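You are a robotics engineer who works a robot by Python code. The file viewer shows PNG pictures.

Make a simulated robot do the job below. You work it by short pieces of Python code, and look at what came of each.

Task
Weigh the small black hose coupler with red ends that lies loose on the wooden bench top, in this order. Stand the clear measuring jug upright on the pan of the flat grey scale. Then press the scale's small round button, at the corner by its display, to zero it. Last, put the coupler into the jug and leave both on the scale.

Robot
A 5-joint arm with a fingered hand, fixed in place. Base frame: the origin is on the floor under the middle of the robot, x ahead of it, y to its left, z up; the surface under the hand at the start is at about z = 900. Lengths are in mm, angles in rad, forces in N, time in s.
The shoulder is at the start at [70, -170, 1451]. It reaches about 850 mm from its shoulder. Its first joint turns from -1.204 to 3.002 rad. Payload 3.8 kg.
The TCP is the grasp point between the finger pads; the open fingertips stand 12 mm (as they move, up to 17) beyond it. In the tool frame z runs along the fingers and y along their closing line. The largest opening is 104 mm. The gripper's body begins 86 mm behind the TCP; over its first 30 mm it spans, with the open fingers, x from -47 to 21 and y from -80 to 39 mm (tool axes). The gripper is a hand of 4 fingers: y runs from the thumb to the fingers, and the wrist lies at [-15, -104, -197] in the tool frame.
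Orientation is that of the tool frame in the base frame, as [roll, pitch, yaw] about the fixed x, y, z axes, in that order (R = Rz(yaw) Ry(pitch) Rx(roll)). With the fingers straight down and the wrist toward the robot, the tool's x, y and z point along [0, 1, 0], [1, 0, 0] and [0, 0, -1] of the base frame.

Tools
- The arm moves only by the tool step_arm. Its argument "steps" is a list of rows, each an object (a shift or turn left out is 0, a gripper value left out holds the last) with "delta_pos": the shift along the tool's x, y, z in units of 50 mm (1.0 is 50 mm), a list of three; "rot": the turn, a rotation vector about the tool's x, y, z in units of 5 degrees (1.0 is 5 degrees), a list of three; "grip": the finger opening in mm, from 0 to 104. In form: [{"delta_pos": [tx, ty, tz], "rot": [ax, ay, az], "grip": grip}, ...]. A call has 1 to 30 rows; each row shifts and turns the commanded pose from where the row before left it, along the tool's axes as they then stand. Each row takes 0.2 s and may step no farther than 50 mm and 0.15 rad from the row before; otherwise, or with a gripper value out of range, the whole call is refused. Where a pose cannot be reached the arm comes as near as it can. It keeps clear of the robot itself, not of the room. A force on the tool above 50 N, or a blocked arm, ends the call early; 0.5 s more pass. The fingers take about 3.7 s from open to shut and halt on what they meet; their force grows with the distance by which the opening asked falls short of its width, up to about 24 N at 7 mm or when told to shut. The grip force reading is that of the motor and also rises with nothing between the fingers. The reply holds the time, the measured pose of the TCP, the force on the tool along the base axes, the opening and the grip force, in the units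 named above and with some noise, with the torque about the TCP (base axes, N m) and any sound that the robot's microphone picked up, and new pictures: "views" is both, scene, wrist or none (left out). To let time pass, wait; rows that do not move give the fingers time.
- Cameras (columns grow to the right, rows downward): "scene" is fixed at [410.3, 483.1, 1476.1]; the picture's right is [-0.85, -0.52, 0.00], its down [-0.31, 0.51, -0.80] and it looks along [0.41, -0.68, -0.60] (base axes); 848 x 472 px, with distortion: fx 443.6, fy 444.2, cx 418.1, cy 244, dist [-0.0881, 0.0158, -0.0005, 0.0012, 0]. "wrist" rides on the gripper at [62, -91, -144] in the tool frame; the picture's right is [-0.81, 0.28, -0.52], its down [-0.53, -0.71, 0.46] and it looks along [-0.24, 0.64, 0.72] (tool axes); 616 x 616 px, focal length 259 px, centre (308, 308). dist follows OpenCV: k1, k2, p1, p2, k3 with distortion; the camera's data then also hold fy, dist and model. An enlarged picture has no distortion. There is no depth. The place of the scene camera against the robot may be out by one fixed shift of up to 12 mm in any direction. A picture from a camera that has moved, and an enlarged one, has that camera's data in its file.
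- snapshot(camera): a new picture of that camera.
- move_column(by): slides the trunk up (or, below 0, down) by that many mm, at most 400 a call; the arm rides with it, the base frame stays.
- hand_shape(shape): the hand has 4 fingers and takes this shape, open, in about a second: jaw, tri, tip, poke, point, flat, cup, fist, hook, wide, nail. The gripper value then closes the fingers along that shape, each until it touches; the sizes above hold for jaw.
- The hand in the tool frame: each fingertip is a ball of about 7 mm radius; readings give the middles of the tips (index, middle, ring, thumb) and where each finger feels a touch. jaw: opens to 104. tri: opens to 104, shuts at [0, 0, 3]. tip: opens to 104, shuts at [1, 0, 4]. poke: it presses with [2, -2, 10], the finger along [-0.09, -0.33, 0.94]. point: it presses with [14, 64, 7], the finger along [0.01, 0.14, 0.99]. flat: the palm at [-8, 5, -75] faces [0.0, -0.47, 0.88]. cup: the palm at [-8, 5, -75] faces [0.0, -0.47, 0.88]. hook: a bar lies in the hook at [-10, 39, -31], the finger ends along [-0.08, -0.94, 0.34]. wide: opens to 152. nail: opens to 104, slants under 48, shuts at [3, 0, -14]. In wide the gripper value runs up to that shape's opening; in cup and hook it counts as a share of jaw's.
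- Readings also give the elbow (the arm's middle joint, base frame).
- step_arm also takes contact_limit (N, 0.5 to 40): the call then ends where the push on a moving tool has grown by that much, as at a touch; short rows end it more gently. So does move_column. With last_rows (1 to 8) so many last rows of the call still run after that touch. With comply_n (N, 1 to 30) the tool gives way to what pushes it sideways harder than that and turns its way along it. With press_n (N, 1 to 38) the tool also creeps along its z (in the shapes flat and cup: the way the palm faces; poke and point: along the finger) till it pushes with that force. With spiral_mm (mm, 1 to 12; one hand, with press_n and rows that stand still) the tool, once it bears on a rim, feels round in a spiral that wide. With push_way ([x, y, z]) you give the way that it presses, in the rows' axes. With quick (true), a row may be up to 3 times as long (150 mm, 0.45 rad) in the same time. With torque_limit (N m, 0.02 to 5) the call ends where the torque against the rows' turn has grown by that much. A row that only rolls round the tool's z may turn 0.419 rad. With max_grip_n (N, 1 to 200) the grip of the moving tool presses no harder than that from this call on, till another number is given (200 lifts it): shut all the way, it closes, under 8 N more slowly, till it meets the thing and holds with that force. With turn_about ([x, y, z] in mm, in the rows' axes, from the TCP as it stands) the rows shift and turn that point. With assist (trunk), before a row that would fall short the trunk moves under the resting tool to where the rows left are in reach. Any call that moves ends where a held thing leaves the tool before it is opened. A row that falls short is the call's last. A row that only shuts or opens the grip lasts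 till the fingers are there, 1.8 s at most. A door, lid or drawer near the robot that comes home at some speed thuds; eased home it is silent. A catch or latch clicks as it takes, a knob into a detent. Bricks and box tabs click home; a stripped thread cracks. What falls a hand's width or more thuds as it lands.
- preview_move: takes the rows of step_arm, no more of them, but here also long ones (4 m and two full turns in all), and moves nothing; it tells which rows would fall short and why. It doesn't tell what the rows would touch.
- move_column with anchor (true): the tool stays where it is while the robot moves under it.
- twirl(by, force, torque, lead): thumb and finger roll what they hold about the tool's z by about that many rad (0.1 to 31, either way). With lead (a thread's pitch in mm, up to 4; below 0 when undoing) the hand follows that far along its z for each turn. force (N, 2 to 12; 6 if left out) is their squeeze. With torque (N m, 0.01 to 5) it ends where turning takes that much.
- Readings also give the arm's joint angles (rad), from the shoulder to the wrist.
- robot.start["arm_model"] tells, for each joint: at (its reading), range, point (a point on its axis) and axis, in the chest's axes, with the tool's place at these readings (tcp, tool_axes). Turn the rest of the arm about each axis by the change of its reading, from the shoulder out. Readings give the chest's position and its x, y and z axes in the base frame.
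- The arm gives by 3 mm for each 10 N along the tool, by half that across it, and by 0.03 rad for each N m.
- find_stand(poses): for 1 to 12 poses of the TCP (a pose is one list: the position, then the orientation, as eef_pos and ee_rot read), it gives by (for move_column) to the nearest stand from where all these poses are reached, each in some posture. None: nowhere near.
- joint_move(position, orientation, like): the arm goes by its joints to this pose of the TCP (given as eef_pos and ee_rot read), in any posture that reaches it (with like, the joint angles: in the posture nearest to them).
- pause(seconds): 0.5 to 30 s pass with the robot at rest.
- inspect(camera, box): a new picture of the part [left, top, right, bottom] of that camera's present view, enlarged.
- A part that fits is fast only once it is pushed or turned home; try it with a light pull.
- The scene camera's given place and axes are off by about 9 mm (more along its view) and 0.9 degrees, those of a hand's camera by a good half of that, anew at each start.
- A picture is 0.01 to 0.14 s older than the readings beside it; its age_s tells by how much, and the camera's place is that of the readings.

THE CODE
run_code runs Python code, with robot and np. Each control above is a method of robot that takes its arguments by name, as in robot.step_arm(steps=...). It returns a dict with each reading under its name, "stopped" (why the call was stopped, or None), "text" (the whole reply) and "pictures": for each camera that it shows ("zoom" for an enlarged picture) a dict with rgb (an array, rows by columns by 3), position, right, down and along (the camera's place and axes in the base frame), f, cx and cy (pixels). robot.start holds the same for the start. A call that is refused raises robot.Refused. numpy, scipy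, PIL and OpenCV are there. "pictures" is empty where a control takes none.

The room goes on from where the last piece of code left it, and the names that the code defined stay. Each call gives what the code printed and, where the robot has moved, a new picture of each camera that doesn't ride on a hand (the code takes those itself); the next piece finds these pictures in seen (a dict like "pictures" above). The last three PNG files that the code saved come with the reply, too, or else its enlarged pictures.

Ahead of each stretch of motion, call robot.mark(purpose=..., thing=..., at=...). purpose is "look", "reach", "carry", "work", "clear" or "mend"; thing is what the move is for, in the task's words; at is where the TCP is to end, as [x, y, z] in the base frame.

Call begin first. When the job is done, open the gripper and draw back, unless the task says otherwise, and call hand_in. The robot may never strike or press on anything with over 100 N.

Request:
begin()

```text
The code runs in /workdir/runs/start0.
t: 0.0
eef_pos: [555.7, -456.0, 1152.1]
ee_rot: [3.139, -0.001, 1.571]
ft_force: [0.7, 0.4, 0.6]
torque: [0.03, 0.01, 0.03]
opening: 103.8
grip_force: 0.0
shape: jaw
fingertips: [[6.0, 57.2, 2.8], [-10.5, 58.7, 3.7], [-28.1, 58.5, 0.9], [-0.1, -58.6, 1.4]]
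joint angles: [-0.925, 2.253, 0.0, 1.503, 0.0, 0.07, 2.253]
elbow: [258.8, -433.8, 1553.3]
trunk travel left (down, up): [-903.0, 37.0]
chest position: [0.1, -0.4, 1450.2]
chest axes: [[1.0, 0.0, -0.0001], [0.0, 1.0, 0.0003], [0.0001, -0.0003, 1.0]]
at 0 s; pictures: scene
```

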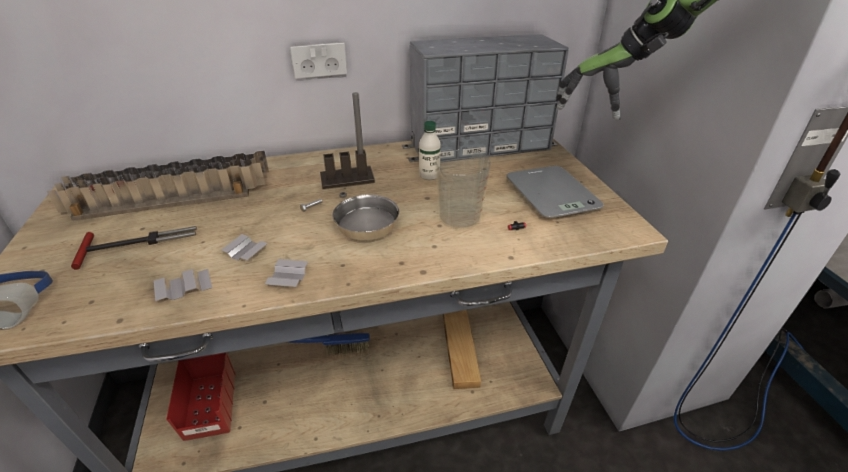

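```python
import json
from PIL import Image
print({k:v for k,v in robot.start.items() if k not in('pictures','text')})
for k,p in robot.start['pictures'].items():
    print(k,{a:b for a,b in p.items() if a!='rgb'})
def sv(p,name): Image.fromarray(np.asarray(p['rgb']).astype('uint8')).save(name)
r=robot.inspect(camera='scene',box=[400,110,640,250]); z1=r['pictures']['zoom']; sv(z1,'z1.png'); print({a:b for a,b in z1.items() if a!='rgb'}, z1['rgb'].shape)
r=robot.snapshot(camera='wrist'); w0=r['pictures']['wrist']; sv(w0,'w0.png'); print({a:b for a,b in w0.items() if a!='rgb'})
```

```text
{'stopped': None, 't': 0.0, 'eef_pos': [555.7, -456.0, 1152.1], 'ee_rot': [3.139, -0.001, 1.571], 'ft_force': [0.7, 0.4, 0.6], 'torque': [0.03, 0.01, 0.03], 'opening': 103.8, 'grip_force': 0.0, 'shape': 'jaw', 'fingertips': [[6.0, 57.2, 2.8], [-10.5, 58.7, 3.7], [-28.1, 58.5, 0.9], [-0.1, -58.6, 1.4]], 'joint angles': [-0.925, 2.253, 0.0, 1.503, 0.0, 0.07, 2.253], 'elbow': [258.8, -433.8, 1553.3], 'trunk travel left (down, up)': [-903.0, 37.0], 'chest position': [0.1, -0.4, 1450.2], 'chest axes': [[1.0, 0.0, -0.0001], [0.0, 1.0, 0.0003], [0.0001, -0.0003, 1.0]], 'arm_model': {'at': [-0.92502, 2.25339, 0.0, 1.50186, 0.0, 0.06894, 2.25322], 'range': [[-1.15192, 2.96706], [-0.40143, 2.56563], [0.0, 0.0], [0.03491, 2.51327], [0.0, 0.0], [-2.00713, 2.00713], [-3.00197, 3.00197]], 'point': [[69.9, -100.0, 0.1], [69.9, -169.2, 0.1], [121.2, -248.2, 38.8], [258.8, -432.6, 105.4], [330.1, -460.4, 48.4], [452.5, -470.8, -100.2], [485.6, -470.8, -144.1]], 'axis': [[0.0, -1.0, 0.0003], [-0.6019, 0.0002, 0.7986], [0.0, 0.0, 0.0], [0.6197, 0.6309, 0.4669], [0.0, 0.0, 0.0], [0.6197, 0.6309, 0.4669], [0.6018, -0.0001, -0.7986]], 'slides': [False, False, False, False, False, False, False], 'tcp': [556.9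, -455.8, -297.4], 'tool_axes': [[-0.0001, 1.0, -0.0002], [1.0, 0.0001, 0.0], [0.0, -0.0002, -1.0]]}}
scene {'position': array([ 410.3,  483.1, 1476.1]), 'right': array([-0.8542, -0.5199,  0.    ]), 'down': array([-0.3133,  0.5147, -0.7981]), 'along': array([ 0.4149, -0.6817, -0.6026]), 'f': 443.6, 'cx': 418.1, 'cy': 244.0, 'fy': 444.2, 'dist': array([-0.0881,  0.0158, -0.0005,  0.0012,  0.    ]), 'model': 'radial', 'age_s': 0.046}
wrist {'position': array([ 465.7, -394.3, 1297. ]), 'right': array([ 0.2748, -0.8098,  0.5183]), 'down': array([-0.7127, -0.5334, -0.4555]), 'along': array([ 0.6455, -0.2441, -0.7237]), 'f': 258.8, 'cx': 308.0, 'cy': 308.0, 'age_s': 0.036}
{'position': array([ 410.3,  483.1, 1476.1]), 'right': array([-0.8542, -0.5199,  0.    ]), 'down': array([-0.3133,  0.5147, -0.7981]), 'along': array([ 0.4149, -0.6817, -0.6026]), 'f': 1467.4, 'cx': 76.9, 'cy': 455.0, 'age_s': 0.046} (475, 848, 3)
{'position': array([ 465.7, -394.3, 1297. ]), 'right': array([ 0.2748, -0.8098,  0.5183]), 'down': array([-0.7127, -0.5334, -0.4555]), 'along': array([ 0.6455, -0.2441, -0.7237]), 'f': 258.8, 'cx': 308.0, 'cy': 308.0, 'age_s': 0.036}
at 0 s; pictures: z1.png, w0.png
```

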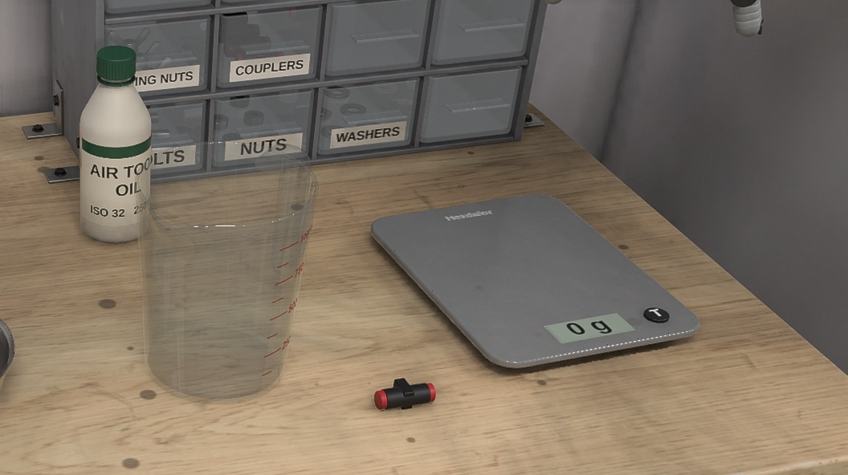

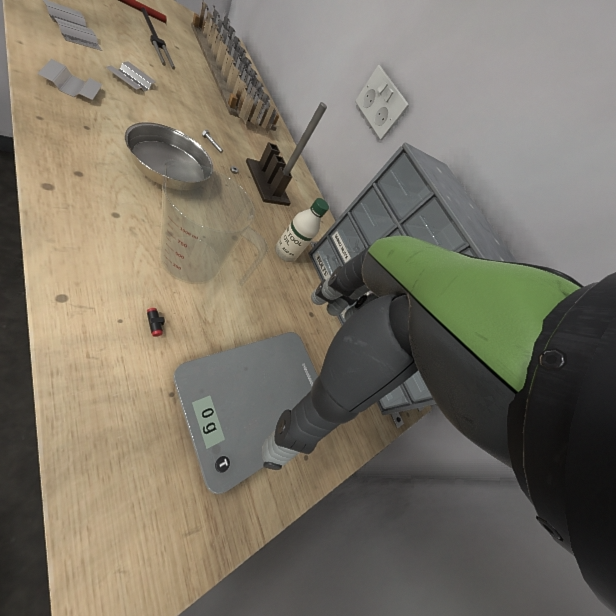

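```python
def zoom(cam,box,name):
    r=robot.inspect(camera=cam,box=box); p=r['pictures']['zoom']; sv(p,name); print(name,{a:b for a,b in p.items() if a in('f','cx','cy','position')},p['rgb'].shape); return p
sj=zoom('scene',[410,140,520,240],'sj.png')
wj=zoom('wrist',[135,155,285,305],'wj.png')
ws=zoom('wrist',[130,295,340,505],'ws.png')
```

```text
sj.png {'position': array([ 410.3,  483.1, 1476.1]), 'f': 2094.4, 'cx': 200.7, 'cy': 494.3} (475, 848, 3)
wj.png {'position': array([ 465.7, -394.3, 1297. ]), 'f': 1062.9, 'cx': 710.5, 'cy': 628.3} (616, 616, 3)
ws.png {'position': array([ 465.7, -394.3, 1297. ]), 'f': 759.2, 'cx': 522.1, 'cy': 38.1} (616, 616, 3)
at 0 s; pictures: sj.png, wj.png, ws.png
```

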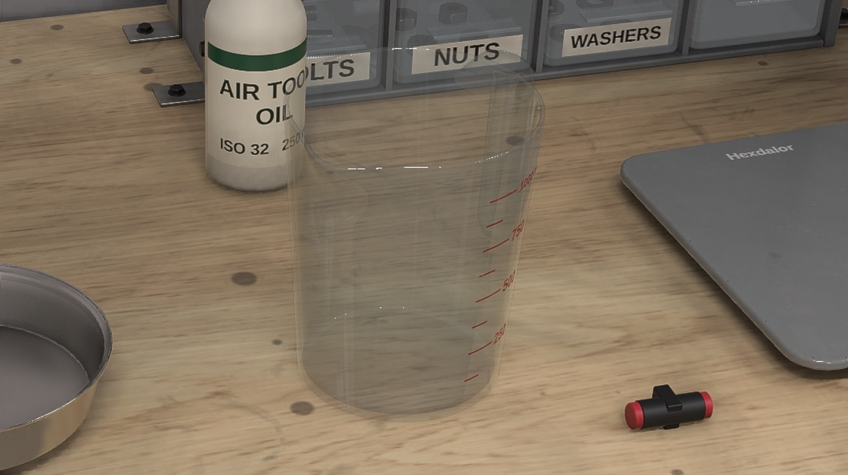

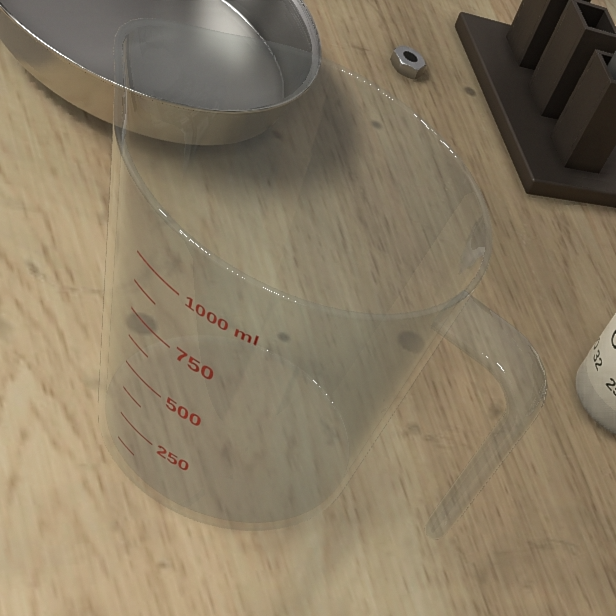

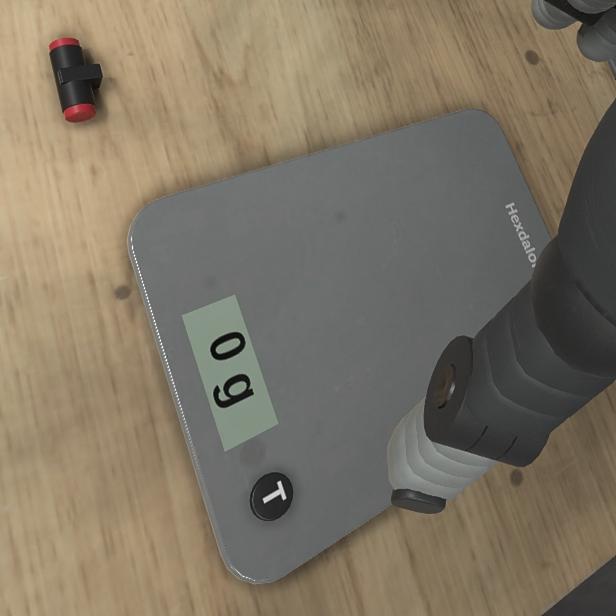

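```python
import cv2
from scipy.spatial.transform import Rotation as Rot
from scipy.optimize import least_squares
np.set_printoptions(precision=3,suppress=True,linewidth=150)
def ray(p,u,v):
    if 'dist' in p and p.get('dist') is not None:
        K=np.array([[p['f'],0,p['cx']],[0,p['fy'],p['cy']],[0,0,1]])
        x,y=cv2.undistortPoints(np.array([[[u,v]]],float),K,np.array(p['dist']))[0,0]
    else:
        x=(u-p['cx'])/p['f']; y=(v-p['cy'])/p['f']
    d=x*np.array(p['right'])+y*np.array(p['down'])+np.array(p['along'])
    return np.array(p['position'],float),d/np.linalg.norm(d)
def onz(p,u,v,z):
    o,d=ray(p,u,v); return o+d*(z-o[2])/d[2]
def tri(*obs):
    A=np.zeros((3,3));b=np.zeros(3);rs=[]
    for p,u,v in obs:
        o,d=ray(p,u,v);M=np.eye(3)-np.outer(d,d);A+=M;b+=M@o;rs.append((o,M))
    X=np.linalg.solve(A,b);return X,[round(float(np.linalg.norm(M@(X-o))),1) for o,M in rs]
def proj(p,X):
    X=np.atleast_2d(X)-np.array(p['position'])
    x=X@p['right']/(X@p['along']);y=X@p['down']/(X@p['along'])
    if p.get('dist') is not None:
        k1,k2,p1,p2,k3=p['dist'];r2=x*x+y*y;s=1+k1*r2+k2*r2*r2
        x,y=x*s+2*p1*x*y+p2*(r2+2*x*x),y*s+p1*(r2+2*y*y)+2*p2*x*y
    return np.c_[x*p['f']+p['cx'],y*p.get('fy',p['f'])+p['cy']]
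s0=robot.start['pictures']['scene']
print('button',tri((z1,656,313),(ws,272,495)))
print('coupler',tri((sj,668,405),(ws,73,80)))
print('knot near scale',tri((z1,542,382),(ws,122,293)))
print('knot',tri((sj,302,408),(wj,143,324)),tri((sj,243,278),(wj,143,324)))
print('disp',tri((z1,544,325),(ws,235,295)),tri((z1,560,344),(ws,182,315)),tri((z1,635,331),(ws,226,451)),tri((z1,616,312),(ws,278,424)))
print('cap',tri((z1,117,52),(w0,322,204)))
print('post',tri((s0,356,94),(w0,323,105)))
print('nut',tri((s0,343,194),(wj,409,58)))
for uv in [(667,240),(0,352),(560,143),(300,153)]: print(uv,onz(s0,*uv,900))
ss=zoom('scene',[495,155,615,240],'ss.png')
sc=zoom('scene',[490,205,545,245],'sc.png')
wc=zoom('wrist',[125,292,185,352],'wc.png')
```

```text
button (array([ 513.736, -487.307,  931.344]), [8.6, 8.6])
coupler (array([ 635.124, -319.49 ,  916.032]), [8.6, 8.6])
knot near scale (array([ 562.499, -392.789,  909.082]), [8.4, 8.4])
knot (array([ 789.449, -240.   ,  906.141]), [6.2, 6.2]) (array([ 800.831, -245.885,  943.329]), [38.5, 38.5])
disp (array([ 577.857, -435.119,  926.963]), [8.3, 8.3]) (array([ 561.24 , -419.242,  925.729]), [8.5, 8.5]) (array([ 521.498, -462.869,  926.898]), [8.2, 8.2]) (array([ 538.63 , -477.914,  928.421]), [8.8, 8.8])
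cap (array([ 929.497, -430.902, 1052.245]), [5.6, 5.6])
post (array([1077.822, -330.925, 1130.872]), [2.5, 2.5])
nut (array([1056.745, -226.606,  913.298]), [5.0, 5.0])
(667, 240) [ 338.668 -470.7    900.   ]
(0, 352) [1266.166  475.653  900.   ]
(560, 143) [ 699.76  -848.829  900.   ]
(300, 153) [1344.929 -370.693  900.   ]
ss.png {'position': array([ 410.3,  483.1, 1476.1]), 'f': 2435.3, 'cx': -338.4, 'cy': 497.4} (475, 848, 3)
sc.png {'position': array([ 410.3,  483.1, 1476.1]), 'f': 5247.9, 'cx': -758.1, 'cy': 463.4} (475, 848, 3)
wc.png {'position': array([ 465.7, -394.3, 1297. ]), 'f': 2657.2, 'cx': 1878.8, 'cy': 164.3} (616, 616, 3)
at 0 s; pictures: ss.png, sc.png, wc.png
```

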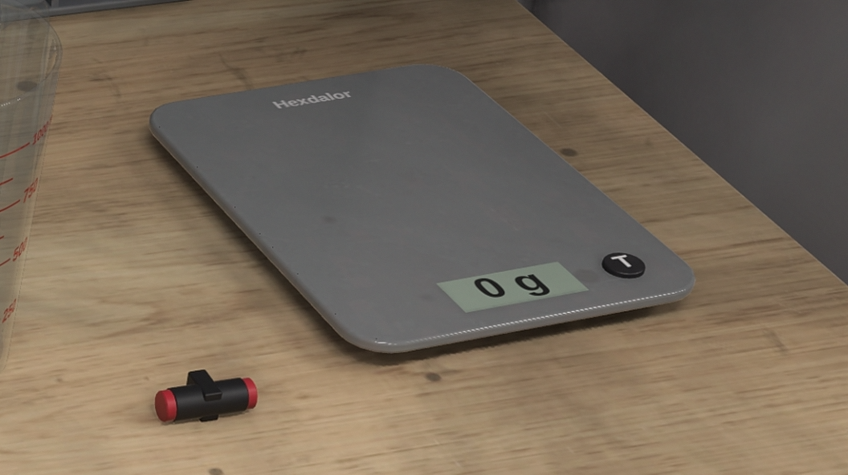

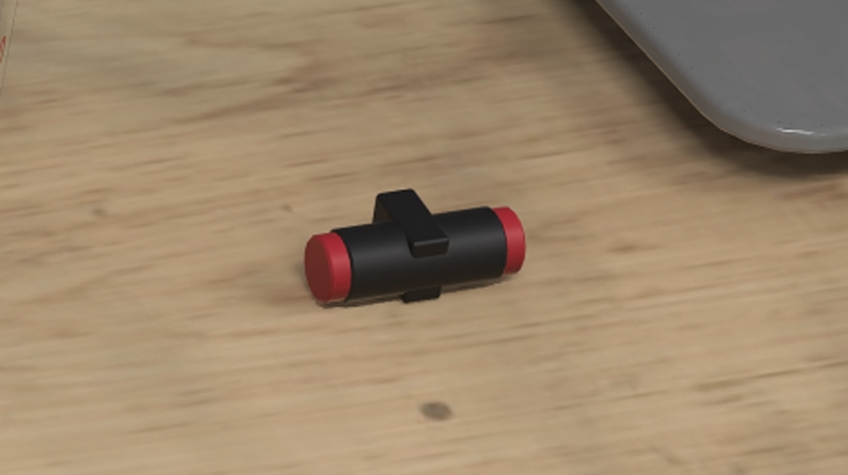

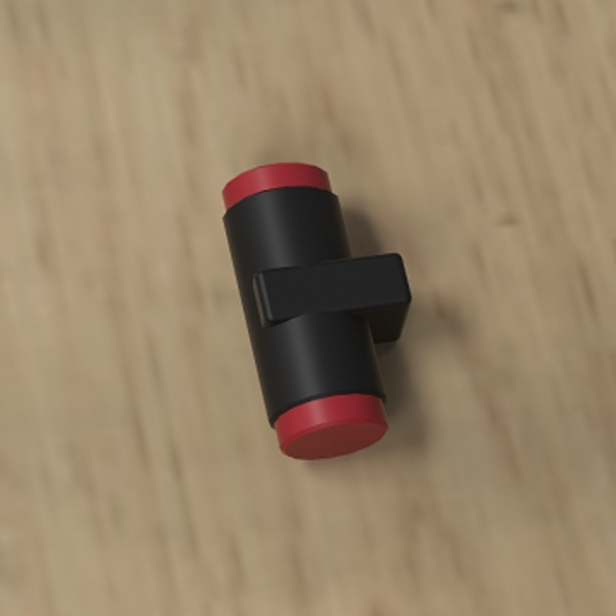

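```python
sh=zoom('scene',[540,40,660,130],'sh.png')
wh=zoom('wrist',[230,260,450,480],'wh.png')
def T_of(r): return np.array(r['eef_pos'],float),Rot.from_euler('xyz',r['ee_rot']).as_matrix()
p0,R0=T_of(robot.start)
tips=np.array(robot.start['fingertips'])@R0.T+p0
def draw(p,pts,name,rad=3,col=(255,0,0),img=None):
    im=np.ascontiguousarray(np.asarray(p['rgb']).astype('uint8')).copy() if img is None else img
    for u,v in proj(p,pts):
        if abs(u)<5000 and abs(v)<5000: cv2.circle(im,(int(round(u)),int(round(v))),rad,col,-1)
    Image.fromarray(im).save(name);return im
draw(sh,tips,'sh.png');draw(wh,tips,'wh.png')
print(tips,proj(sh,tips),proj(wh,tips))
```

```text
sh.png {'position': array([ 410.3,  483.1, 1476.1]), 'f': 2165.2, 'cx': -492.3, 'cy': 1037.3} (475, 848, 3)
wh.png {'position': array([ 465.7, -394.3, 1297. ]), 'f': 724.7, 'cx': 218.4, 'cy': 134.4} (616, 616, 3)
[[ 612.906 -449.986 1149.454]
 [ 614.412 -466.484 1148.542]
 [ 614.208 -484.087 1151.324]
 [ 497.104 -456.11  1150.548]] [[244.509 368.98 ]
 [251.648 358.727]
 [265.03  340.275]
 [535.507 414.919]] [[248.928 107.471]
 [291.754 134.857]
 [341.829 161.695]
 [130.099 530.711]]
at 0 s; pictures: sh.png, wh.png
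```

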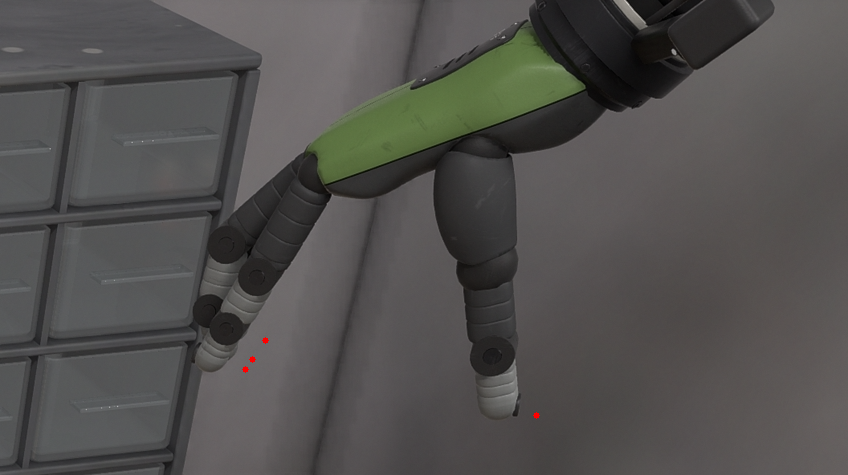

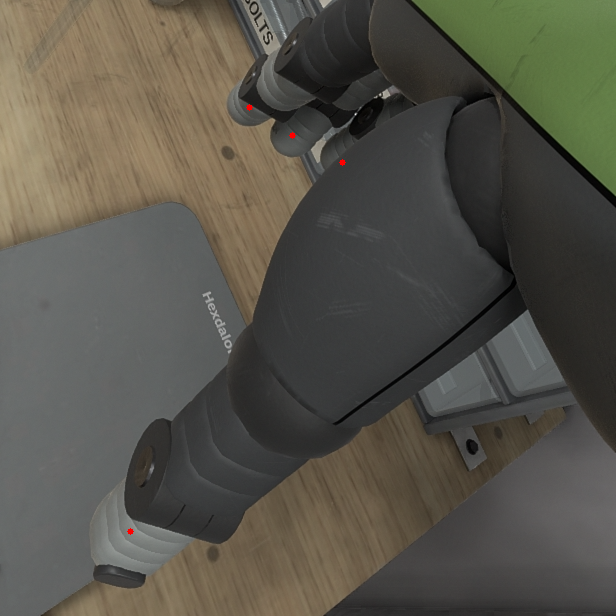

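```python
def zq(cam,box): return robot.inspect(camera=cam,box=box)['pictures']['zoom']
stiles=[zq('scene',[x,y,x+160,y+90]) for x in (120,250,380,510) for y in (150,215)]
wtiles=[zq('wrist',[x,y,x+200,y+200]) for x,y in [(10,0),(10,140),(20,280),(30,416),(160,120),(160,280),(170,400)]]
X0,Y0,RES=330,-760,0.6
NX,NY=int(900/RES),int(950/RES)
gx,gy=np.meshgrid(X0+np.arange(NX)*RES,Y0+np.arange(NY)*RES)
def ortho(p,z=900):
    uv=proj(p,np.c_[gx.ravel(),gy.ravel(),np.full(gx.size,z)]).astype('float32')
    im=cv2.remap(np.asarray(p['rgb']).astype('uint8'),uv[:,0].reshape(gx.shape),uv[:,1].reshape(gx.shape),cv2.INTER_LINEAR)
    h,w=p['rgb'].shape[:2]
    m=((uv[:,0]>2)&(uv[:,0]<w-3)&(uv[:,1]>2)&(uv[:,1]<h-3)).reshape(gx.shape)
    return im,m
def mosaic(ts,z=900):
    out=np.zeros((NY,NX,3),'uint8')
    for t in ts:
        im,m=ortho(t,z);out[m]=im[m]
    return out
ms=mosaic(stiles);mw=mosaic(wtiles)
Image.fromarray(ms[::-1]).resize((1000,1055)).save('ms.png');Image.fromarray(mw[::-1]).resize((1000,1055)).save('mw.png')
```

```text
at 0 s; pictures: ms.png, mw.png
```

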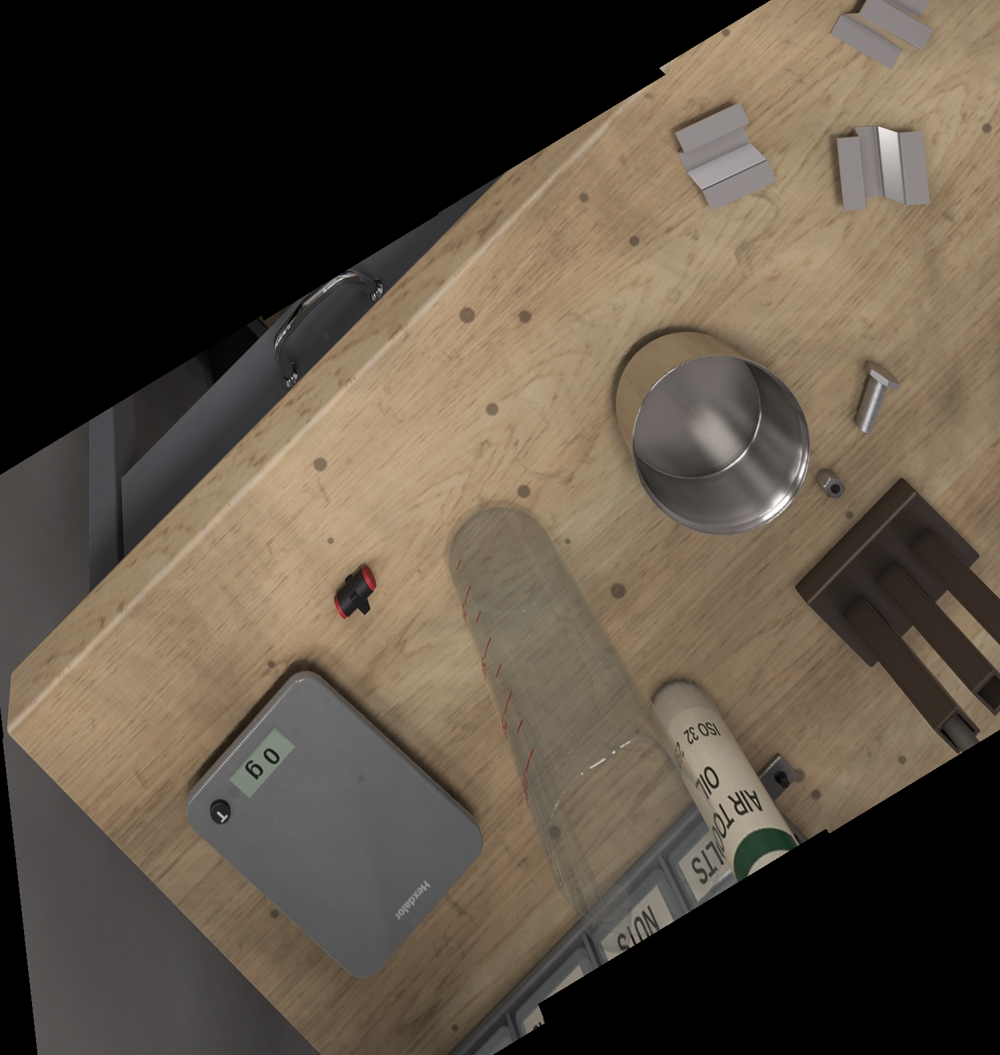

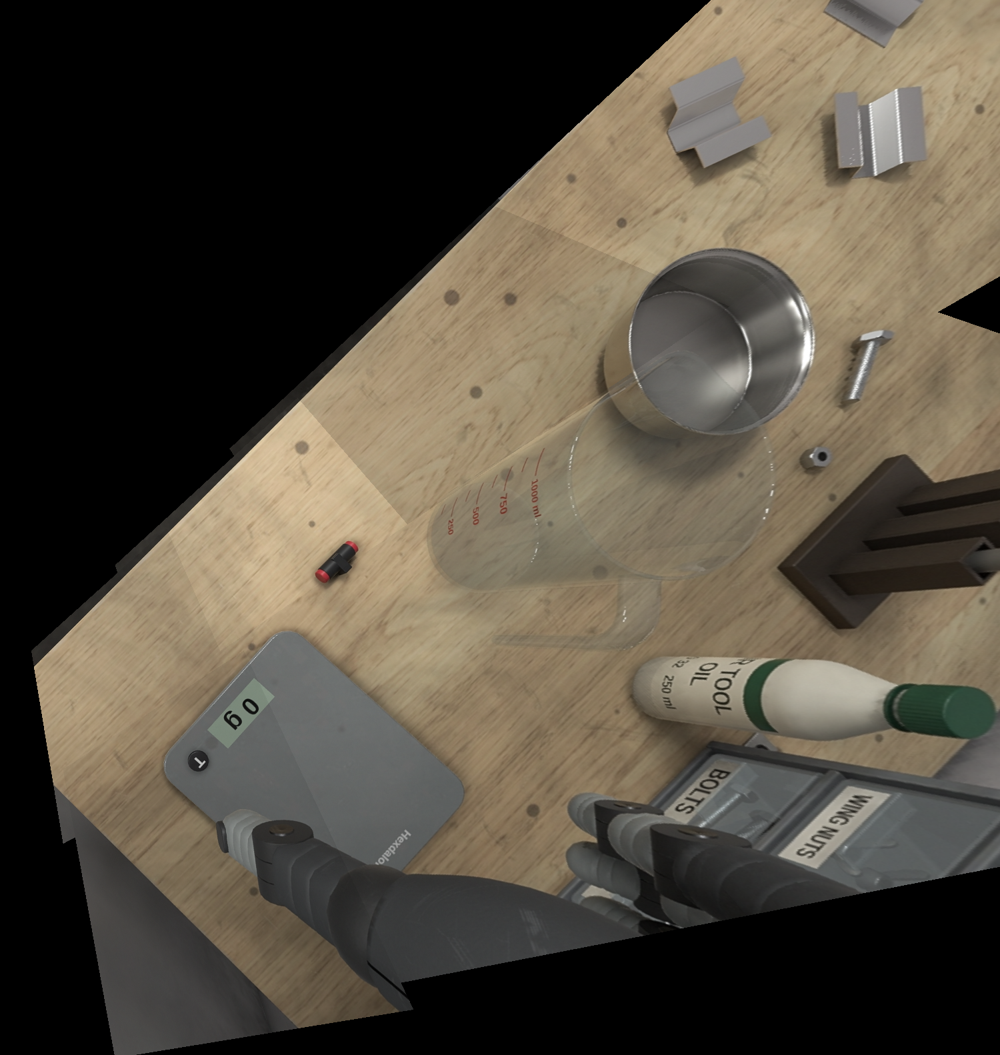

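```python
def m2w(u,v): return np.array([X0+(u+.5)*NX/1000*RES-RES/2, Y0+(NY-(v+.5)*NY/1055)*RES-RES/2,900])
knots=[((467,315),(452,297)),((525,316),(510,299)),((492,409),(476,392)),((320,464),(302,447)),((331,541),(312,524)),((272,664),(251,647)),((523,491),(506,474)),((618,591),(600,572)),((634,241),(621,222)),((584,197),(571,178)),((726,32),(718,10)),((987,128),(980,109)),((849,515),(832,497)),((274,913),(254,891)),((554,832),(533,810)),((902,760),(879,738))]
def refine(m,uv):
    X=m2w(*uv);c=np.array([(X[0]-X0)/RES,(X[1]-Y0)/RES]);g=cv2.GaussianBlur(m.astype('float32')[...,0],(0,0),1.0)
    i,j=int(round(c[0])),int(round(c[1]));w=16
    P=g[j-w:j+w+1,i-w:i+w+1]
    if P.shape!=(33,33): return X
    th=(np.percentile(P,75)+P[w,w])/2
    n,lab=cv2.connectedComponents((P<th).astype('uint8'));yy,xx=np.nonzero(lab==lab[w,w])
    d=np.array([xx.mean()-w+i,yy.mean()-w+j])
    if np.linalg.norm(d-c)>2.5: return X
    return np.array([X0+d[0]*RES,Y0+d[1]*RES,900])
KS=np.array([refine(ms,a) for a,b in knots]);KW=np.array([refine(mw,b) for a,b in knots])
sN=dict(s0);sN['dist']=None
uvS=proj(sN,KS);uvW=proj(w0,KW)
def corr(p,x):
    q=dict(p);A=np.c_[p['right'],p['down'],p['along']]
    B=A@Rot.from_rotvec(x[3:6]).as_matrix()
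    q['position']=np.array(p['position'])+A@x[:3];q['right'],q['down'],q['along']=B.T
    return q
extra=[((ss,437,283),(ws,235,295)),((ss,465,312),(ws,182,315)),((ss,589,290),(ws,226,451)),((ss,557,262),(ws,278,424)),((ss,622,260),(ws,273,493)),((sj,490,202),(wj,137,250)),((sj,465,381),(wj,119,437)),((sj,476,301),(wj,126,361))]
def res(x):
    xs,xw,zt=x[:6],x[6:12],x[12]
    S=corr(sN,xs);W=corr(w0,xw);r=[]
    for a,b in zip(uvS,uvW): r+=list((onz(S,*a,zt)-onz(W,*b,zt))[:2]/0.6)
    for (a,u,v),(b,uu,vv) in extra:
        o1,d1=ray(corr(a,xs),u,v);o2,d2=ray(corr(b,xw),uu,vv);n=np.cross(d1,d2);r.append((o1-o2)@n/np.linalg.norm(n)/0.8)
    r+=list((proj(corr(sh,xs),tips[[0,3]])-np.array([[211,357],[497,402]])).ravel()/4)
    r+=list((proj(corr(wh,xw),tips[[0,1,3]])-np.array([[249,104],[292,134],[128,533]])).ravel()/6)
    r+=list(xs[:3]/np.array([6,6,9]))+list(xs[3:]/0.01)+list(xw[:3]/3)+list(xw[3:]/0.006)+[(zt-900)/5]
    return np.array(r)
sol=least_squares(res,np.r_[np.zeros(12),900],x_scale=np.r_[[1]*3,[.001]*3,[1]*3,[.001]*3,1])
xs,xw,zt=sol.x[:6],sol.x[6:12],sol.x[12]
print(xs,xw,zt);print(sol.fun);print(np.sqrt(np.diag(np.linalg.inv(sol.jac.T@sol.jac))))
S=lambda p:corr(p,xs);W=lambda p:corr(p,xw)
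for (a,u,v),(b,uu,vv) in extra: print(tri((S(a),u,v),(W(b),uu,vv)))
```

```text
[  7.507  -4.405 -12.21   -0.012   0.002   0.006] [-1.092  0.211  1.287 -0.002  0.008  0.   ] 903.3224385759236
[ 0.047 -0.055 -0.033 -0.049 -0.003  0.198  0.31  -0.135  0.378  0.086  0.799  0.666 -0.548  1.219  0.228 -2.488 -0.183  0.197  0.076 -0.139  0.284
 -0.532 -0.3    0.692  0.25   0.052 -0.707 -0.193  0.17   0.018 -0.056  0.389 -0.258  0.118 -0.609  0.234  0.155 -0.424 -0.485  0.055  0.249 -0.141
  0.317 -0.117 -0.278  0.217 -0.289 -0.19   0.254 -0.176  1.251 -0.734 -1.357 -1.182  0.174  0.56  -0.364  0.07   0.429 -0.298  1.256  0.019  0.664]
[4.053 2.206 5.847 0.001 0.003 0.002 0.84  0.94  1.423 0.002 0.002 0.003 2.151]
(array([ 571.515, -437.746,  921.474]), [0.1, 0.1])
(array([ 554.566, -421.72 ,  921.376]), [0.0, 0.0])
(array([ 514.635, -465.981,  921.082]), [0.2, 0.2])
(array([ 531.925, -481.514,  920.979]), [0.1, 0.1])
(array([ 507.517, -491.023,  924.724]), [0.1, 0.1])
(array([ 709.746, -272.872, 1023.494]), [0.2, 0.2])
(array([ 715.399, -276.239,  923.728]), [0.2, 0.2])
(array([ 712.723, -274.728,  969.823]), [0.0, 0.0])
at 0 s; pictures: none, as the robot has not moved
```

```python
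rimW=[(345,70),(400,101),(455,155),(482,205),(490,245),(470,292),(420,314),(360,316),(290,298),(220,263),(165,213),(130,165)]
rimS=[(325,169),(380,170),(430,168),(495,157),(530,135),(545,108),(525,70),(420,47),(340,60),(290,115)]
def fitc(obs,x0):
    def f(x): return np.array([np.linalg.norm(onz(p,u,v,x[2])[:2]-x[:2])-x[3] for p,l in obs for u,v in l])
    s=least_squares(f,x0,loss='soft_l1');return s.x,s.fun
rim,e=fitc([(W(wj),rimW),(S(sj),rimS)],[760,-275,1050,58]);print(rim,e)
baseW=[(103,440),(140,495),(200,522),(260,530),(310,519)];baseS=[(300,370),(340,405),(400,418),(460,405),(495,375)]
base,e=fitc([(W(wj),baseW),(S(sj),baseS)],[760,-275,903,50]);print(base,e)
th=np.linspace(0,2*np.pi,48)
circ=lambda c:np.c_[c[0]+c[3]*np.cos(th),c[1]+c[3]*np.sin(th),np.full(len(th),c[2])]
draw(W(wj),np.r_[circ(rim),circ(base)],'a.png',1);draw(S(sj),np.r_[circ(rim),circ(base)],'b.png',1)
print('spout',onz(W(wj),122,22,rim[2]))
print('handle root',onz(W(wj),455,315,rim[2]-15))
for z in (920,930,940,950): print('handle end',onz(W(wj),436,535,z))
print('scale corners',[onz(S(ss),u,v,921) for u,v in [(140,107),(447,59),(712,293),(362,352)]])
print('coupler ends',tri((S(sc),320,268),(W(wc),275,185)),tri((S(sc),512,240),(W(wc),333,437)))
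print('block',[tri((S(sc),*a),(W(wc),*b)) for a,b in [((379,193),(400,254)),((412,189),(411,301)),((447,238),(268,323)),((415,244),(258,272))]])
print('bottle',onz(S(sj),255,165,903),tri((S(z1),117,52),(W(w0),322,204)))
print('cabinet',[onz(S(z1),u,v,903) for u,v in [(522,140),(150,183)]], tri((S(s0),425,56),(W(w0),405,144)))
```

```text
[ 761.987 -298.902 1045.618   58.493] [-0.282  0.753 -0.068 -0.692  0.09   0.602 -0.212 -0.264 -0.574 -0.28  -1.242 -0.628 14.544  4.811  0.363  0.091 -1.008  1.059  6.38   0.893 -3.86
 -1.757]
[ 760.878 -299.393  907.062   50.06 ] [ 0.259  2.427  0.491  0.031  0.075 -0.076  0.023  0.151 -2.498 -1.958]
spout [ 766.62  -227.573 1045.618]
handle root [ 760.324 -356.63  1030.618]
handle end [ 760.189 -391.867  920.   ]
handle end [ 752.354 -391.92   930.   ]
handle end [ 744.52  -391.972  940.   ]
handle end [ 736.686 -392.025  950.   ]
scale corners [array([ 739.938, -518.908,  921.   ]), array([ 628.456, -641.891,  921.   ]), array([ 469.003, -490.37 ,  921.   ]), array([ 582.306, -371.268,  921.   ])]
coupler ends (array([ 642.923, -307.807,  910.256]), [0.1, 0.1]) (array([ 615.232, -334.874,  910.409]), [0.3, 0.3])
block [(array([ 639.778, -327.348,  916.955]), [0.2, 0.2]), (array([ 634.912, -332.328,  916.536]), [0.0, 0.0]), (array([ 622.999, -320.248,  916.509]), [0.4, 0.4]), (array([ 627.849, -315.131,  916.851]), [0.1, 0.1])]
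bottle [ 923.156 -439.651  903.   ] (array([ 919.221, -432.506, 1052.359]), [0.6, 0.6])
cabinet [array([ 686.264, -760.766,  903.   ]), array([ 933.446, -517.699,  903.   ])] (array([ 965.53 , -483.909, 1197.092]), [0.1, 0.1])
at 0 s; pictures: a.png, b.png
```

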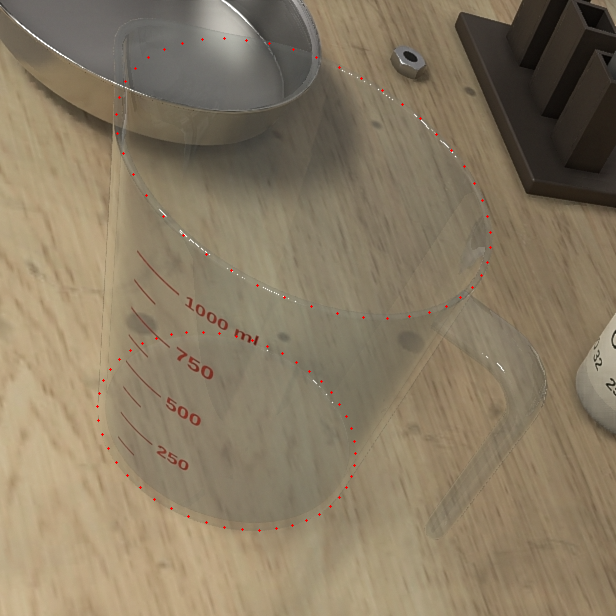

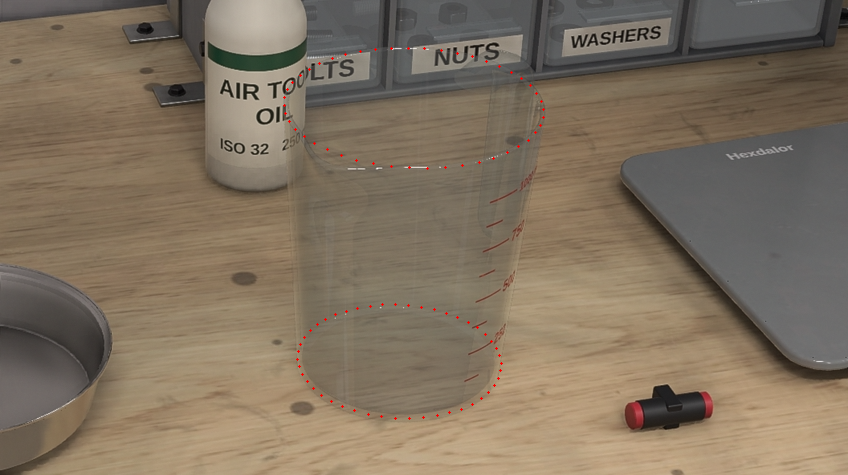

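```python
am=robot.start['arm_model'];JI=[0,1,3,5,6]
q00=np.array(am['at'])[JI];PT=np.array(am['point'])[JI];AX=np.array(am['axis'])[JI];AX/=np.linalg.norm(AX,axis=1)[:,None]
RG=np.array(am['range'])[JI];TC=np.array(am['tcp']);TA=np.array(am['tool_axes']).T
def fk(q,h,full=False):
    R=np.eye(3);t=np.zeros(3);pts=[]
    for i in range(5):
        pts.append(R@PT[i]+t+[0,0,h])
        Ri=Rot.from_rotvec(AX[i]*(q[i]-q00[i])).as_matrix()
        t=R@(PT[i]-Ri@PT[i])+t;R=R@Ri
    p=R@TC+t+[0,0,h]
    return (p,R@TA,np.array(pts)) if full else (p,R@TA)
print(fk(q00,1450.2,True))
def Rdown(psi,pitch=0,roll=0):
    # psi: azimuth of tool y (deg); pitch>0: fingers point forward (along +y); roll about tool y
    c,s=np.cos(np.radians(psi)),np.sin(np.radians(psi))
    B=np.array([[-s,c,0],[c,s,0],[0,0,-1]]).T
    return B@Rot.from_euler('x',-pitch,degrees=True).as_matrix()@Rot.from_euler('y',roll,degrees=True).as_matrix()
def desc(R):
    y=R[:,1];psi=np.degrees(np.arctan2(y[1],y[0]));pitch=np.degrees(np.arcsin(y[2]))
    M=Rdown(psi,pitch).T@R
    return np.array([psi,pitch,np.degrees(np.arctan2(M[0,2],M[0,0]))])
QN=np.array([1.0,0.3,0.9,-1.3,0.0])
def ik(p,R,h,q=QN,w=(1,1,1)):
    def f(q):
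        pp,RR=fk(q,h);return np.r_[(pp-p),Rot.from_matrix(R.T@RR).as_rotvec()*20*np.array(w)]
    s=least_squares(f,np.clip(q,RG[:,0]+1e-3,RG[:,1]-1e-3),bounds=(RG[:,0],RG[:,1]))
    pp,RR=fk(s.x,h);return s.x,np.linalg.norm(pp-p),RR
for name,p in [('jug',[761,-299,1033]),('jug up',[761,-299,1090]),('scale',[620,-519,1051]),('button',[507,-491,935]),('coupler',[629,-321,913]),('in jug',[620,-519,985]),('over jug',[620,-519,1100])]:
    for h in (1450,1400,1350,1300,1250,1200,1150):
        q,e,RR=ik(np.array(p,float),Rdown(-25),h,w=(1,1,.01))
        print(name,h,q,round(e,1),desc(RR).round(1),fk(q,h,True)[2][2].round())
print('pillar',onz(S(s0),622,430,0),onz(S(s0),730,400,0),onz(S(s0),583,375,0))
print('bench corner',onz(S(s0),667,240,903))
```

```text
(array([ 556.9, -455.8, 1152.8]), array([[-0.,  1.,  0.],
       [ 1.,  0., -0.],
       [-0.,  0., -1.]]), array([[  69.9, -100. , 1450.3],
       [  69.9, -169.2, 1450.3],
       [ 258.8, -432.6, 1555.6],
       [ 452.5, -470.8, 1350. ],
       [ 485.6, -470.8, 1306.1]]))
jug 1450 [ 1.1    0.184  0.194 -0.581  0.141] 0.2 [-15.5   4.5   0.6] [ 381. -231. 1325.]
jug 1400 [ 1.09   0.19   0.428 -0.886  0.146] 0.0 [-16.3   0.    0. ] [ 379. -233. 1272.]
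jug 1350 [ 1.068  0.196  0.649 -1.086  0.157] 0.0 [-17.1  -0.    0. ] [ 376. -235. 1216.]
jug 1300 [ 1.105  0.201  0.75  -1.223  0.15 ] 0.0 [-17.2  -0.    0. ] [ 380. -237. 1177.]
jug 1250 [ 1.17   0.205  0.792 -1.328  0.133] 0.0 [-16.9   0.    0. ] [ 388. -238. 1148.]
jug 1200 [ 1.257  0.207  0.786 -1.407  0.106] 0.0 [-16.2   0.    0. ] [ 395. -239. 1126.]
jug 1150 [ 1.367  0.208  0.732 -1.459  0.07 ] 0.0 [-14.9   0.    0. ] [ 401. -239. 1112.]
jug up 1450 [ 1.08   0.19   0.475 -0.922  0.149] 0.0 [-16.5   0.    0. ] [ 378. -234. 1319.]
jug up 1400 [ 1.071  0.197  0.668 -1.108  0.157] 0.0 [-17.1  -0.    0. ] [ 376. -236. 1267.]
jug up 1350 [ 1.113  0.202  0.759 -1.239  0.148] 0.0 [-17.2  -0.    0. ] [ 381. -237. 1230.]
jug up 1300 [ 1.181  0.205  0.794 -1.341  0.129] 0.0 [-16.8   0.    0. ] [ 389. -238. 1201.]
jug up 1250 [ 1.271  0.207  0.782 -1.416  0.101] 0.0 [-16.   0.   0.] [ 396. -239. 1181.]
jug up 1200 [ 1.384  0.208  0.719 -1.463  0.064] 0.0 [-14.6   0.    0. ] [ 402. -239. 1168.]
jug up 1150 [ 1.529  0.207  0.584 -1.468  0.015] 0.0 [-12.5   0.    0. ] [ 403. -239. 1166.]
scale 1450 [ 0.7    0.533  0.91  -1.163  0.703] 0.0 [-54.9   0.   -0. ] [ 281. -342. 1246.]
scale 1400 [ 0.729  0.557  1.029 -1.323  0.714] 0.0 [-57.2   0.   -0. ] [ 284. -349. 1205.]
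scale 1350 [ 0.783  0.577  1.108 -1.456  0.698] 0.0 [-58.5   0.   -0. ] [ 292. -354. 1169.]
scale 1300 [ 0.855  0.593  1.157 -1.565  0.655] 0.0 [-58.5   0.   -0. ] [ 302. -359. 1138.]
scale 1250 [ 0.944  0.605  1.179 -1.653  0.587] 0.0 [-57.3   0.   -0. ] [ 314. -362. 1110.]
scale 1200 [ 1.048  0.612  1.175 -1.721  0.496] 0.0 [-54.7   0.   -0. ] [ 326. -364. 1087.]
scale 1150 [ 1.168  0.613  1.142 -1.768  0.384] 0.0 [-50.8  -0.   -0. ] [ 337. -364. 1069.]
button 1450 [ 0.233  0.546  1.23  -1.113  0.997] 0.0 [-59.   0.  -0.] [ 166. -346. 1175.]
button 1400 [ 0.251  0.581  1.375 -1.334  1.084] 0.0 [-65.8   0.   -0. ] [ 169. -356. 1133.]
button 1350 [ 0.299  0.612  1.478 -1.539  1.147] 0.0 [-72.2   0.   -0. ] [ 180. -364. 1093.]
button 1300 [ 0.368  0.638  1.552 -1.72   1.178] 0.0 [-77.5   0.   -0. ] [ 196. -372. 1056.]
button 1250 [ 0.45   0.663  1.607 -1.872  1.171] 0.0 [-80.9   0.   -0. ] [ 213. -378. 1022.]
button 1200 [ 0.541  0.687  1.647 -1.996  1.127] 0.0 [-82.2   0.   -0. ] [ 231. -385.  991.]
button 1150 [ 0.566  0.73   1.77  -2.007  0.952] 0.2 [-72.1   5.5  -1.3] [ 231. -396.  952.]
coupler 1450 [ 0.495  0.238  0.937 -0.829  0.352] 0.0 [-22.9  -0.    0. ] [ 253. -249. 1174.]
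coupler 1400 [ 0.471  0.256  1.153 -1.027  0.384] 0.0 [-24.7  -0.    0. ] [ 245. -255. 1121.]
coupler 1350 [ 0.481  0.273  1.31  -1.201  0.408] 0.0 [-26.4   0.   -0. ] [ 247. -261. 1074.]
coupler 1300 [ 0.516  0.287  1.429 -1.361  0.422] 0.0 [-28.   0.  -0.] [ 256. -266. 1032.]
coupler 1250 [ 0.573  0.3    1.516 -1.509  0.425] 0.0 [-29.4   0.   -0. ] [ 271. -270.  994.]
coupler 1200 [ 0.649  0.309  1.575 -1.644  0.415] 0.0 [-30.3   0.   -0. ] [ 289. -273.  960.]
coupler 1150 [ 0.74   0.316  1.609 -1.765  0.392] 0.0 [-30.7   0.   -0. ] [ 309. -275.  932.]
in jug 1450 [ 0.725  0.498  0.642 -0.886  0.636] 0.0 [-50.3   0.   -0. ] [ 290. -331. 1247.]
in jug 1400 [ 0.697  0.525  0.861 -1.105  0.693] 0.0 [-54.   0.  -0.] [ 281. -340. 1194.]
in jug 1350 [ 0.717  0.55   0.996 -1.275  0.714] 0.0 [-56.6   0.   -0. ] [ 282. -347. 1151.]
in jug 1300 [ 0.764  0.571  1.087 -1.416  0.706] 0.0 [-58.2   0.   -0. ] [ 289. -353. 1114.]
in jug 1250 [ 0.83   0.588  1.145 -1.533  0.672] 0.0 [-58.6   0.   -0. ] [ 298. -358. 1082.]
in jug 1200 [ 0.914  0.602  1.175 -1.627  0.612] 0.0 [-57.8   0.   -0. ] [ 310. -361. 1053.]
in jug 1150 [ 1.013  0.61   1.18  -1.701  0.528] 0.0 [-55.6   0.   -0. ] [ 322. -364. 1028.]
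over jug 1450 [ 0.728  0.557  1.027 -1.32   0.714] 0.0 [-57.2   0.   -0. ] [ 284. -349. 1255.]
over jug 1400 [ 0.782  0.577  1.107 -1.454  0.698] 0.0 [-58.5   0.   -0. ] [ 292. -354. 1219.]
over jug 1350 [ 0.854  0.593  1.156 -1.563  0.656] 0.0 [-58.5   0.   -0. ] [ 302. -359. 1188.]
over jug 1300 [ 0.942  0.605  1.179 -1.652  0.589] 0.0 [-57.3   0.   -0. ] [ 313. -362. 1160.]
over jug 1250 [ 1.046  0.611  1.176 -1.719  0.498] 0.0 [-54.7   0.   -0. ] [ 325. -364. 1137.]
over jug 1200 [ 1.166  0.613  1.143 -1.767  0.386] 0.0 [-50.9  -0.   -0. ] [ 337. -364. 1118.]
over jug 1150 [ 1.304  0.608  1.075 -1.794  0.253] 0.0 [-45.6  -0.   -0. ] [ 347. -363. 1105.]
pillar [ 193.656 -593.367    0.   ] [-158.111 -929.484    0.   ] [ 384.523 -761.532    0.   ]
bench corner [ 322.586 -456.17   903.   ]
at 0 s; pictures: none, as the robot has not moved
```

```python
def onplane_tool(p,u,v,x,pp=p0,RR=R0):
    o,d=ray(p,u,v);o=RR.T@(o-pp);d=RR.T@d;return o+d*(x-o[0])/d[0]
for n,uv,x in [('idx mcp',(315,175),12),('idx pip',(258,276),17),('idx dip',(227,329),15),('idx tip',(211,357),6),('mid pip',(226,244),-2),('mid dip',(207,311),-3),('th ip',(492,356),9),('th mcp',(487,268),0),('th base',(470,150),0),('th tip',(497,402),0),('th L',(436,190),0),('th R',(515,190),0),('palm',(380,195),5),('palm2',(560,140),0),('cam',(772,12),62),('cam',(690,68),62)]:
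    print(n,onplane_tool(S(sh),*uv,x).round(1))
sa=zoom('scene',[600,0,848,220],'sa.png')
im=draw(S(s0),np.array([[194,-593,z] for z in range(0,1700,50)]),'a.png',2)
im=draw(S(s0),fk(q00,1450.2,True)[2],'a.png',2,(0,0,255),im)
Image.fromarray(im).resize((1696,944)).save('a.png')
```

```text
idx mcp [ 12.   30.1 -77.7]
idx pip [ 17.   42.8 -37. ]
idx dip [ 15.   51.3 -12.8]
idx tip [ 6.  57.6  3.2]
mid pip [ -2.   62.6 -41.5]
mid dip [ -3.   65.1 -12.5]
th ip [  9.  -52.5 -19.1]
th mcp [  0.  -40.7 -49.5]
th base [  0.  -23.1 -91.9]
th tip [  0.  -58.2   1.7]
th L [  0.  -14.5 -75.6]
th R [  0.  -43.1 -79.9]
palm [  5.    5.1 -72. ]
palm2 [   0.   -53.9 -100. ]
cam [  62.  -113.6 -163.4]
cam [  62.   -94.5 -143.6]
sa.png {'position': array([ 410.3,  483.1, 1476.1]), 'f': 863.5, 'cx': -92.9, 'cy': 522.5} (475, 848, 3)
at 0 s; pictures: sa.png, a.png
```

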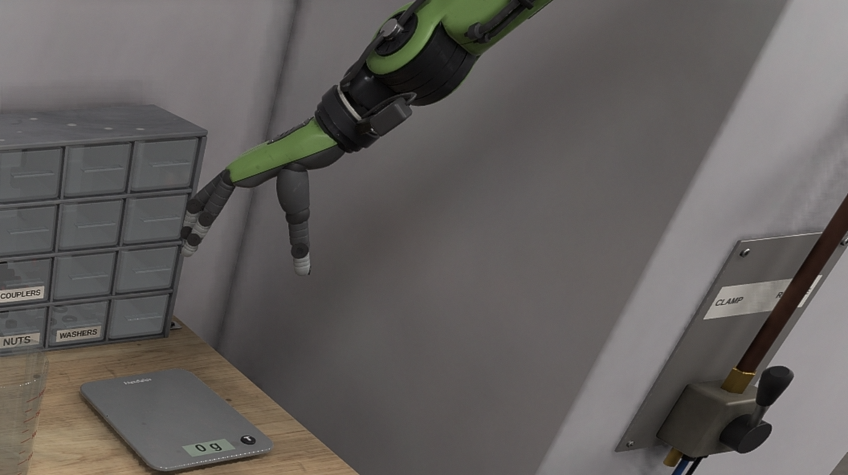

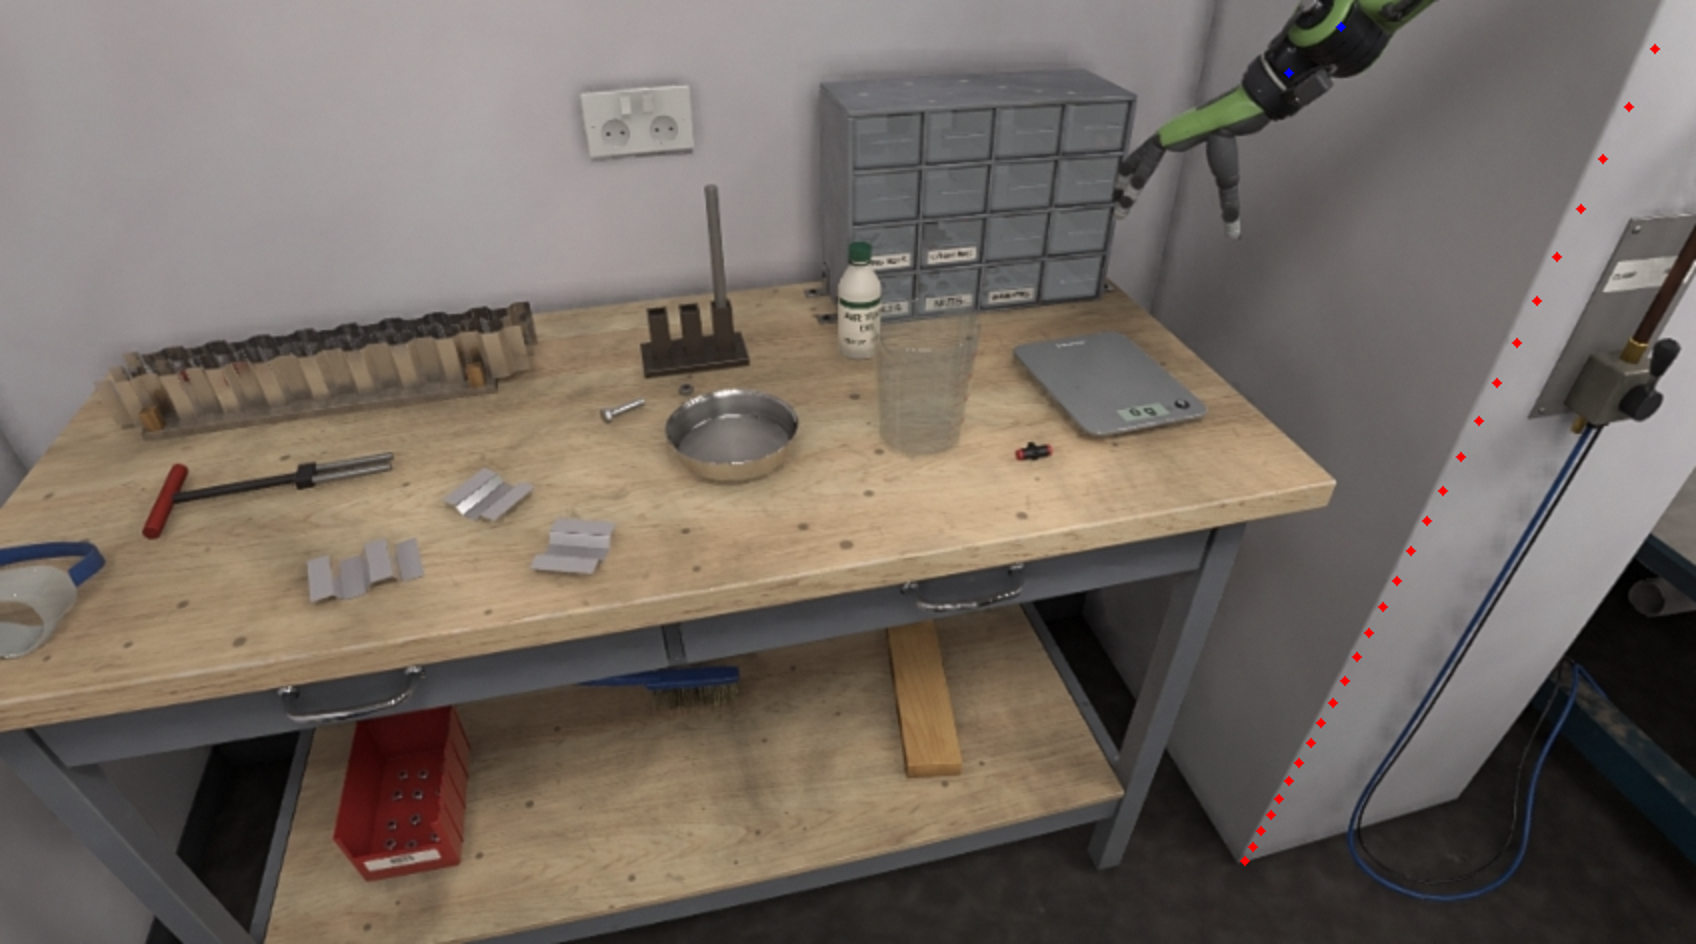

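```python
sb=zoom('scene',[520,290,780,460],'sb.png')
for p,uvs in [(sa,[(785,5),(660,240),(541,470)])]:
    for uv in uvs:
        for c in (p,S(p)):
            o,d=ray(c,*uv);print(uv,np.degrees(np.arctan2(d[1],d[0])).round(2),end=' | ')
        print()
for c in (s0,S(s0)):
    o,d=ray(c,622,430);print(np.degrees(np.arctan2(d[1],d[0])),proj(c,o+d*1000))
print(S(s0)['position'])
draw(S(sb),np.array([[194,-593,z] for z in range(0,1700,50)]),'sb.png',2)
draw(S(sa),np.array([[194,-593,z] for z in range(0,1700,50)]),'sa.png',2);
```

```text
sb.png {'position': array([ 410.3,  483.1, 1476.1]), 'f': 1128.7, 'cx': -202.5, 'cy': -117.7} (475, 848, 3)
(785, 5) -99.93 | (785, 5) -100.23 | 
(660, 240) -99.9 | (660, 240) -100.25 | 
(541, 470) -100.01 | (541, 470) -100.43 | 
-100.15821868054837 [[621.994 430.04 ]]
-100.84036765543242 [[621.994 430.04 ]]
[ 400.201  485.254 1486.973]
at 0 s; pictures: sb.png, sa.png
```

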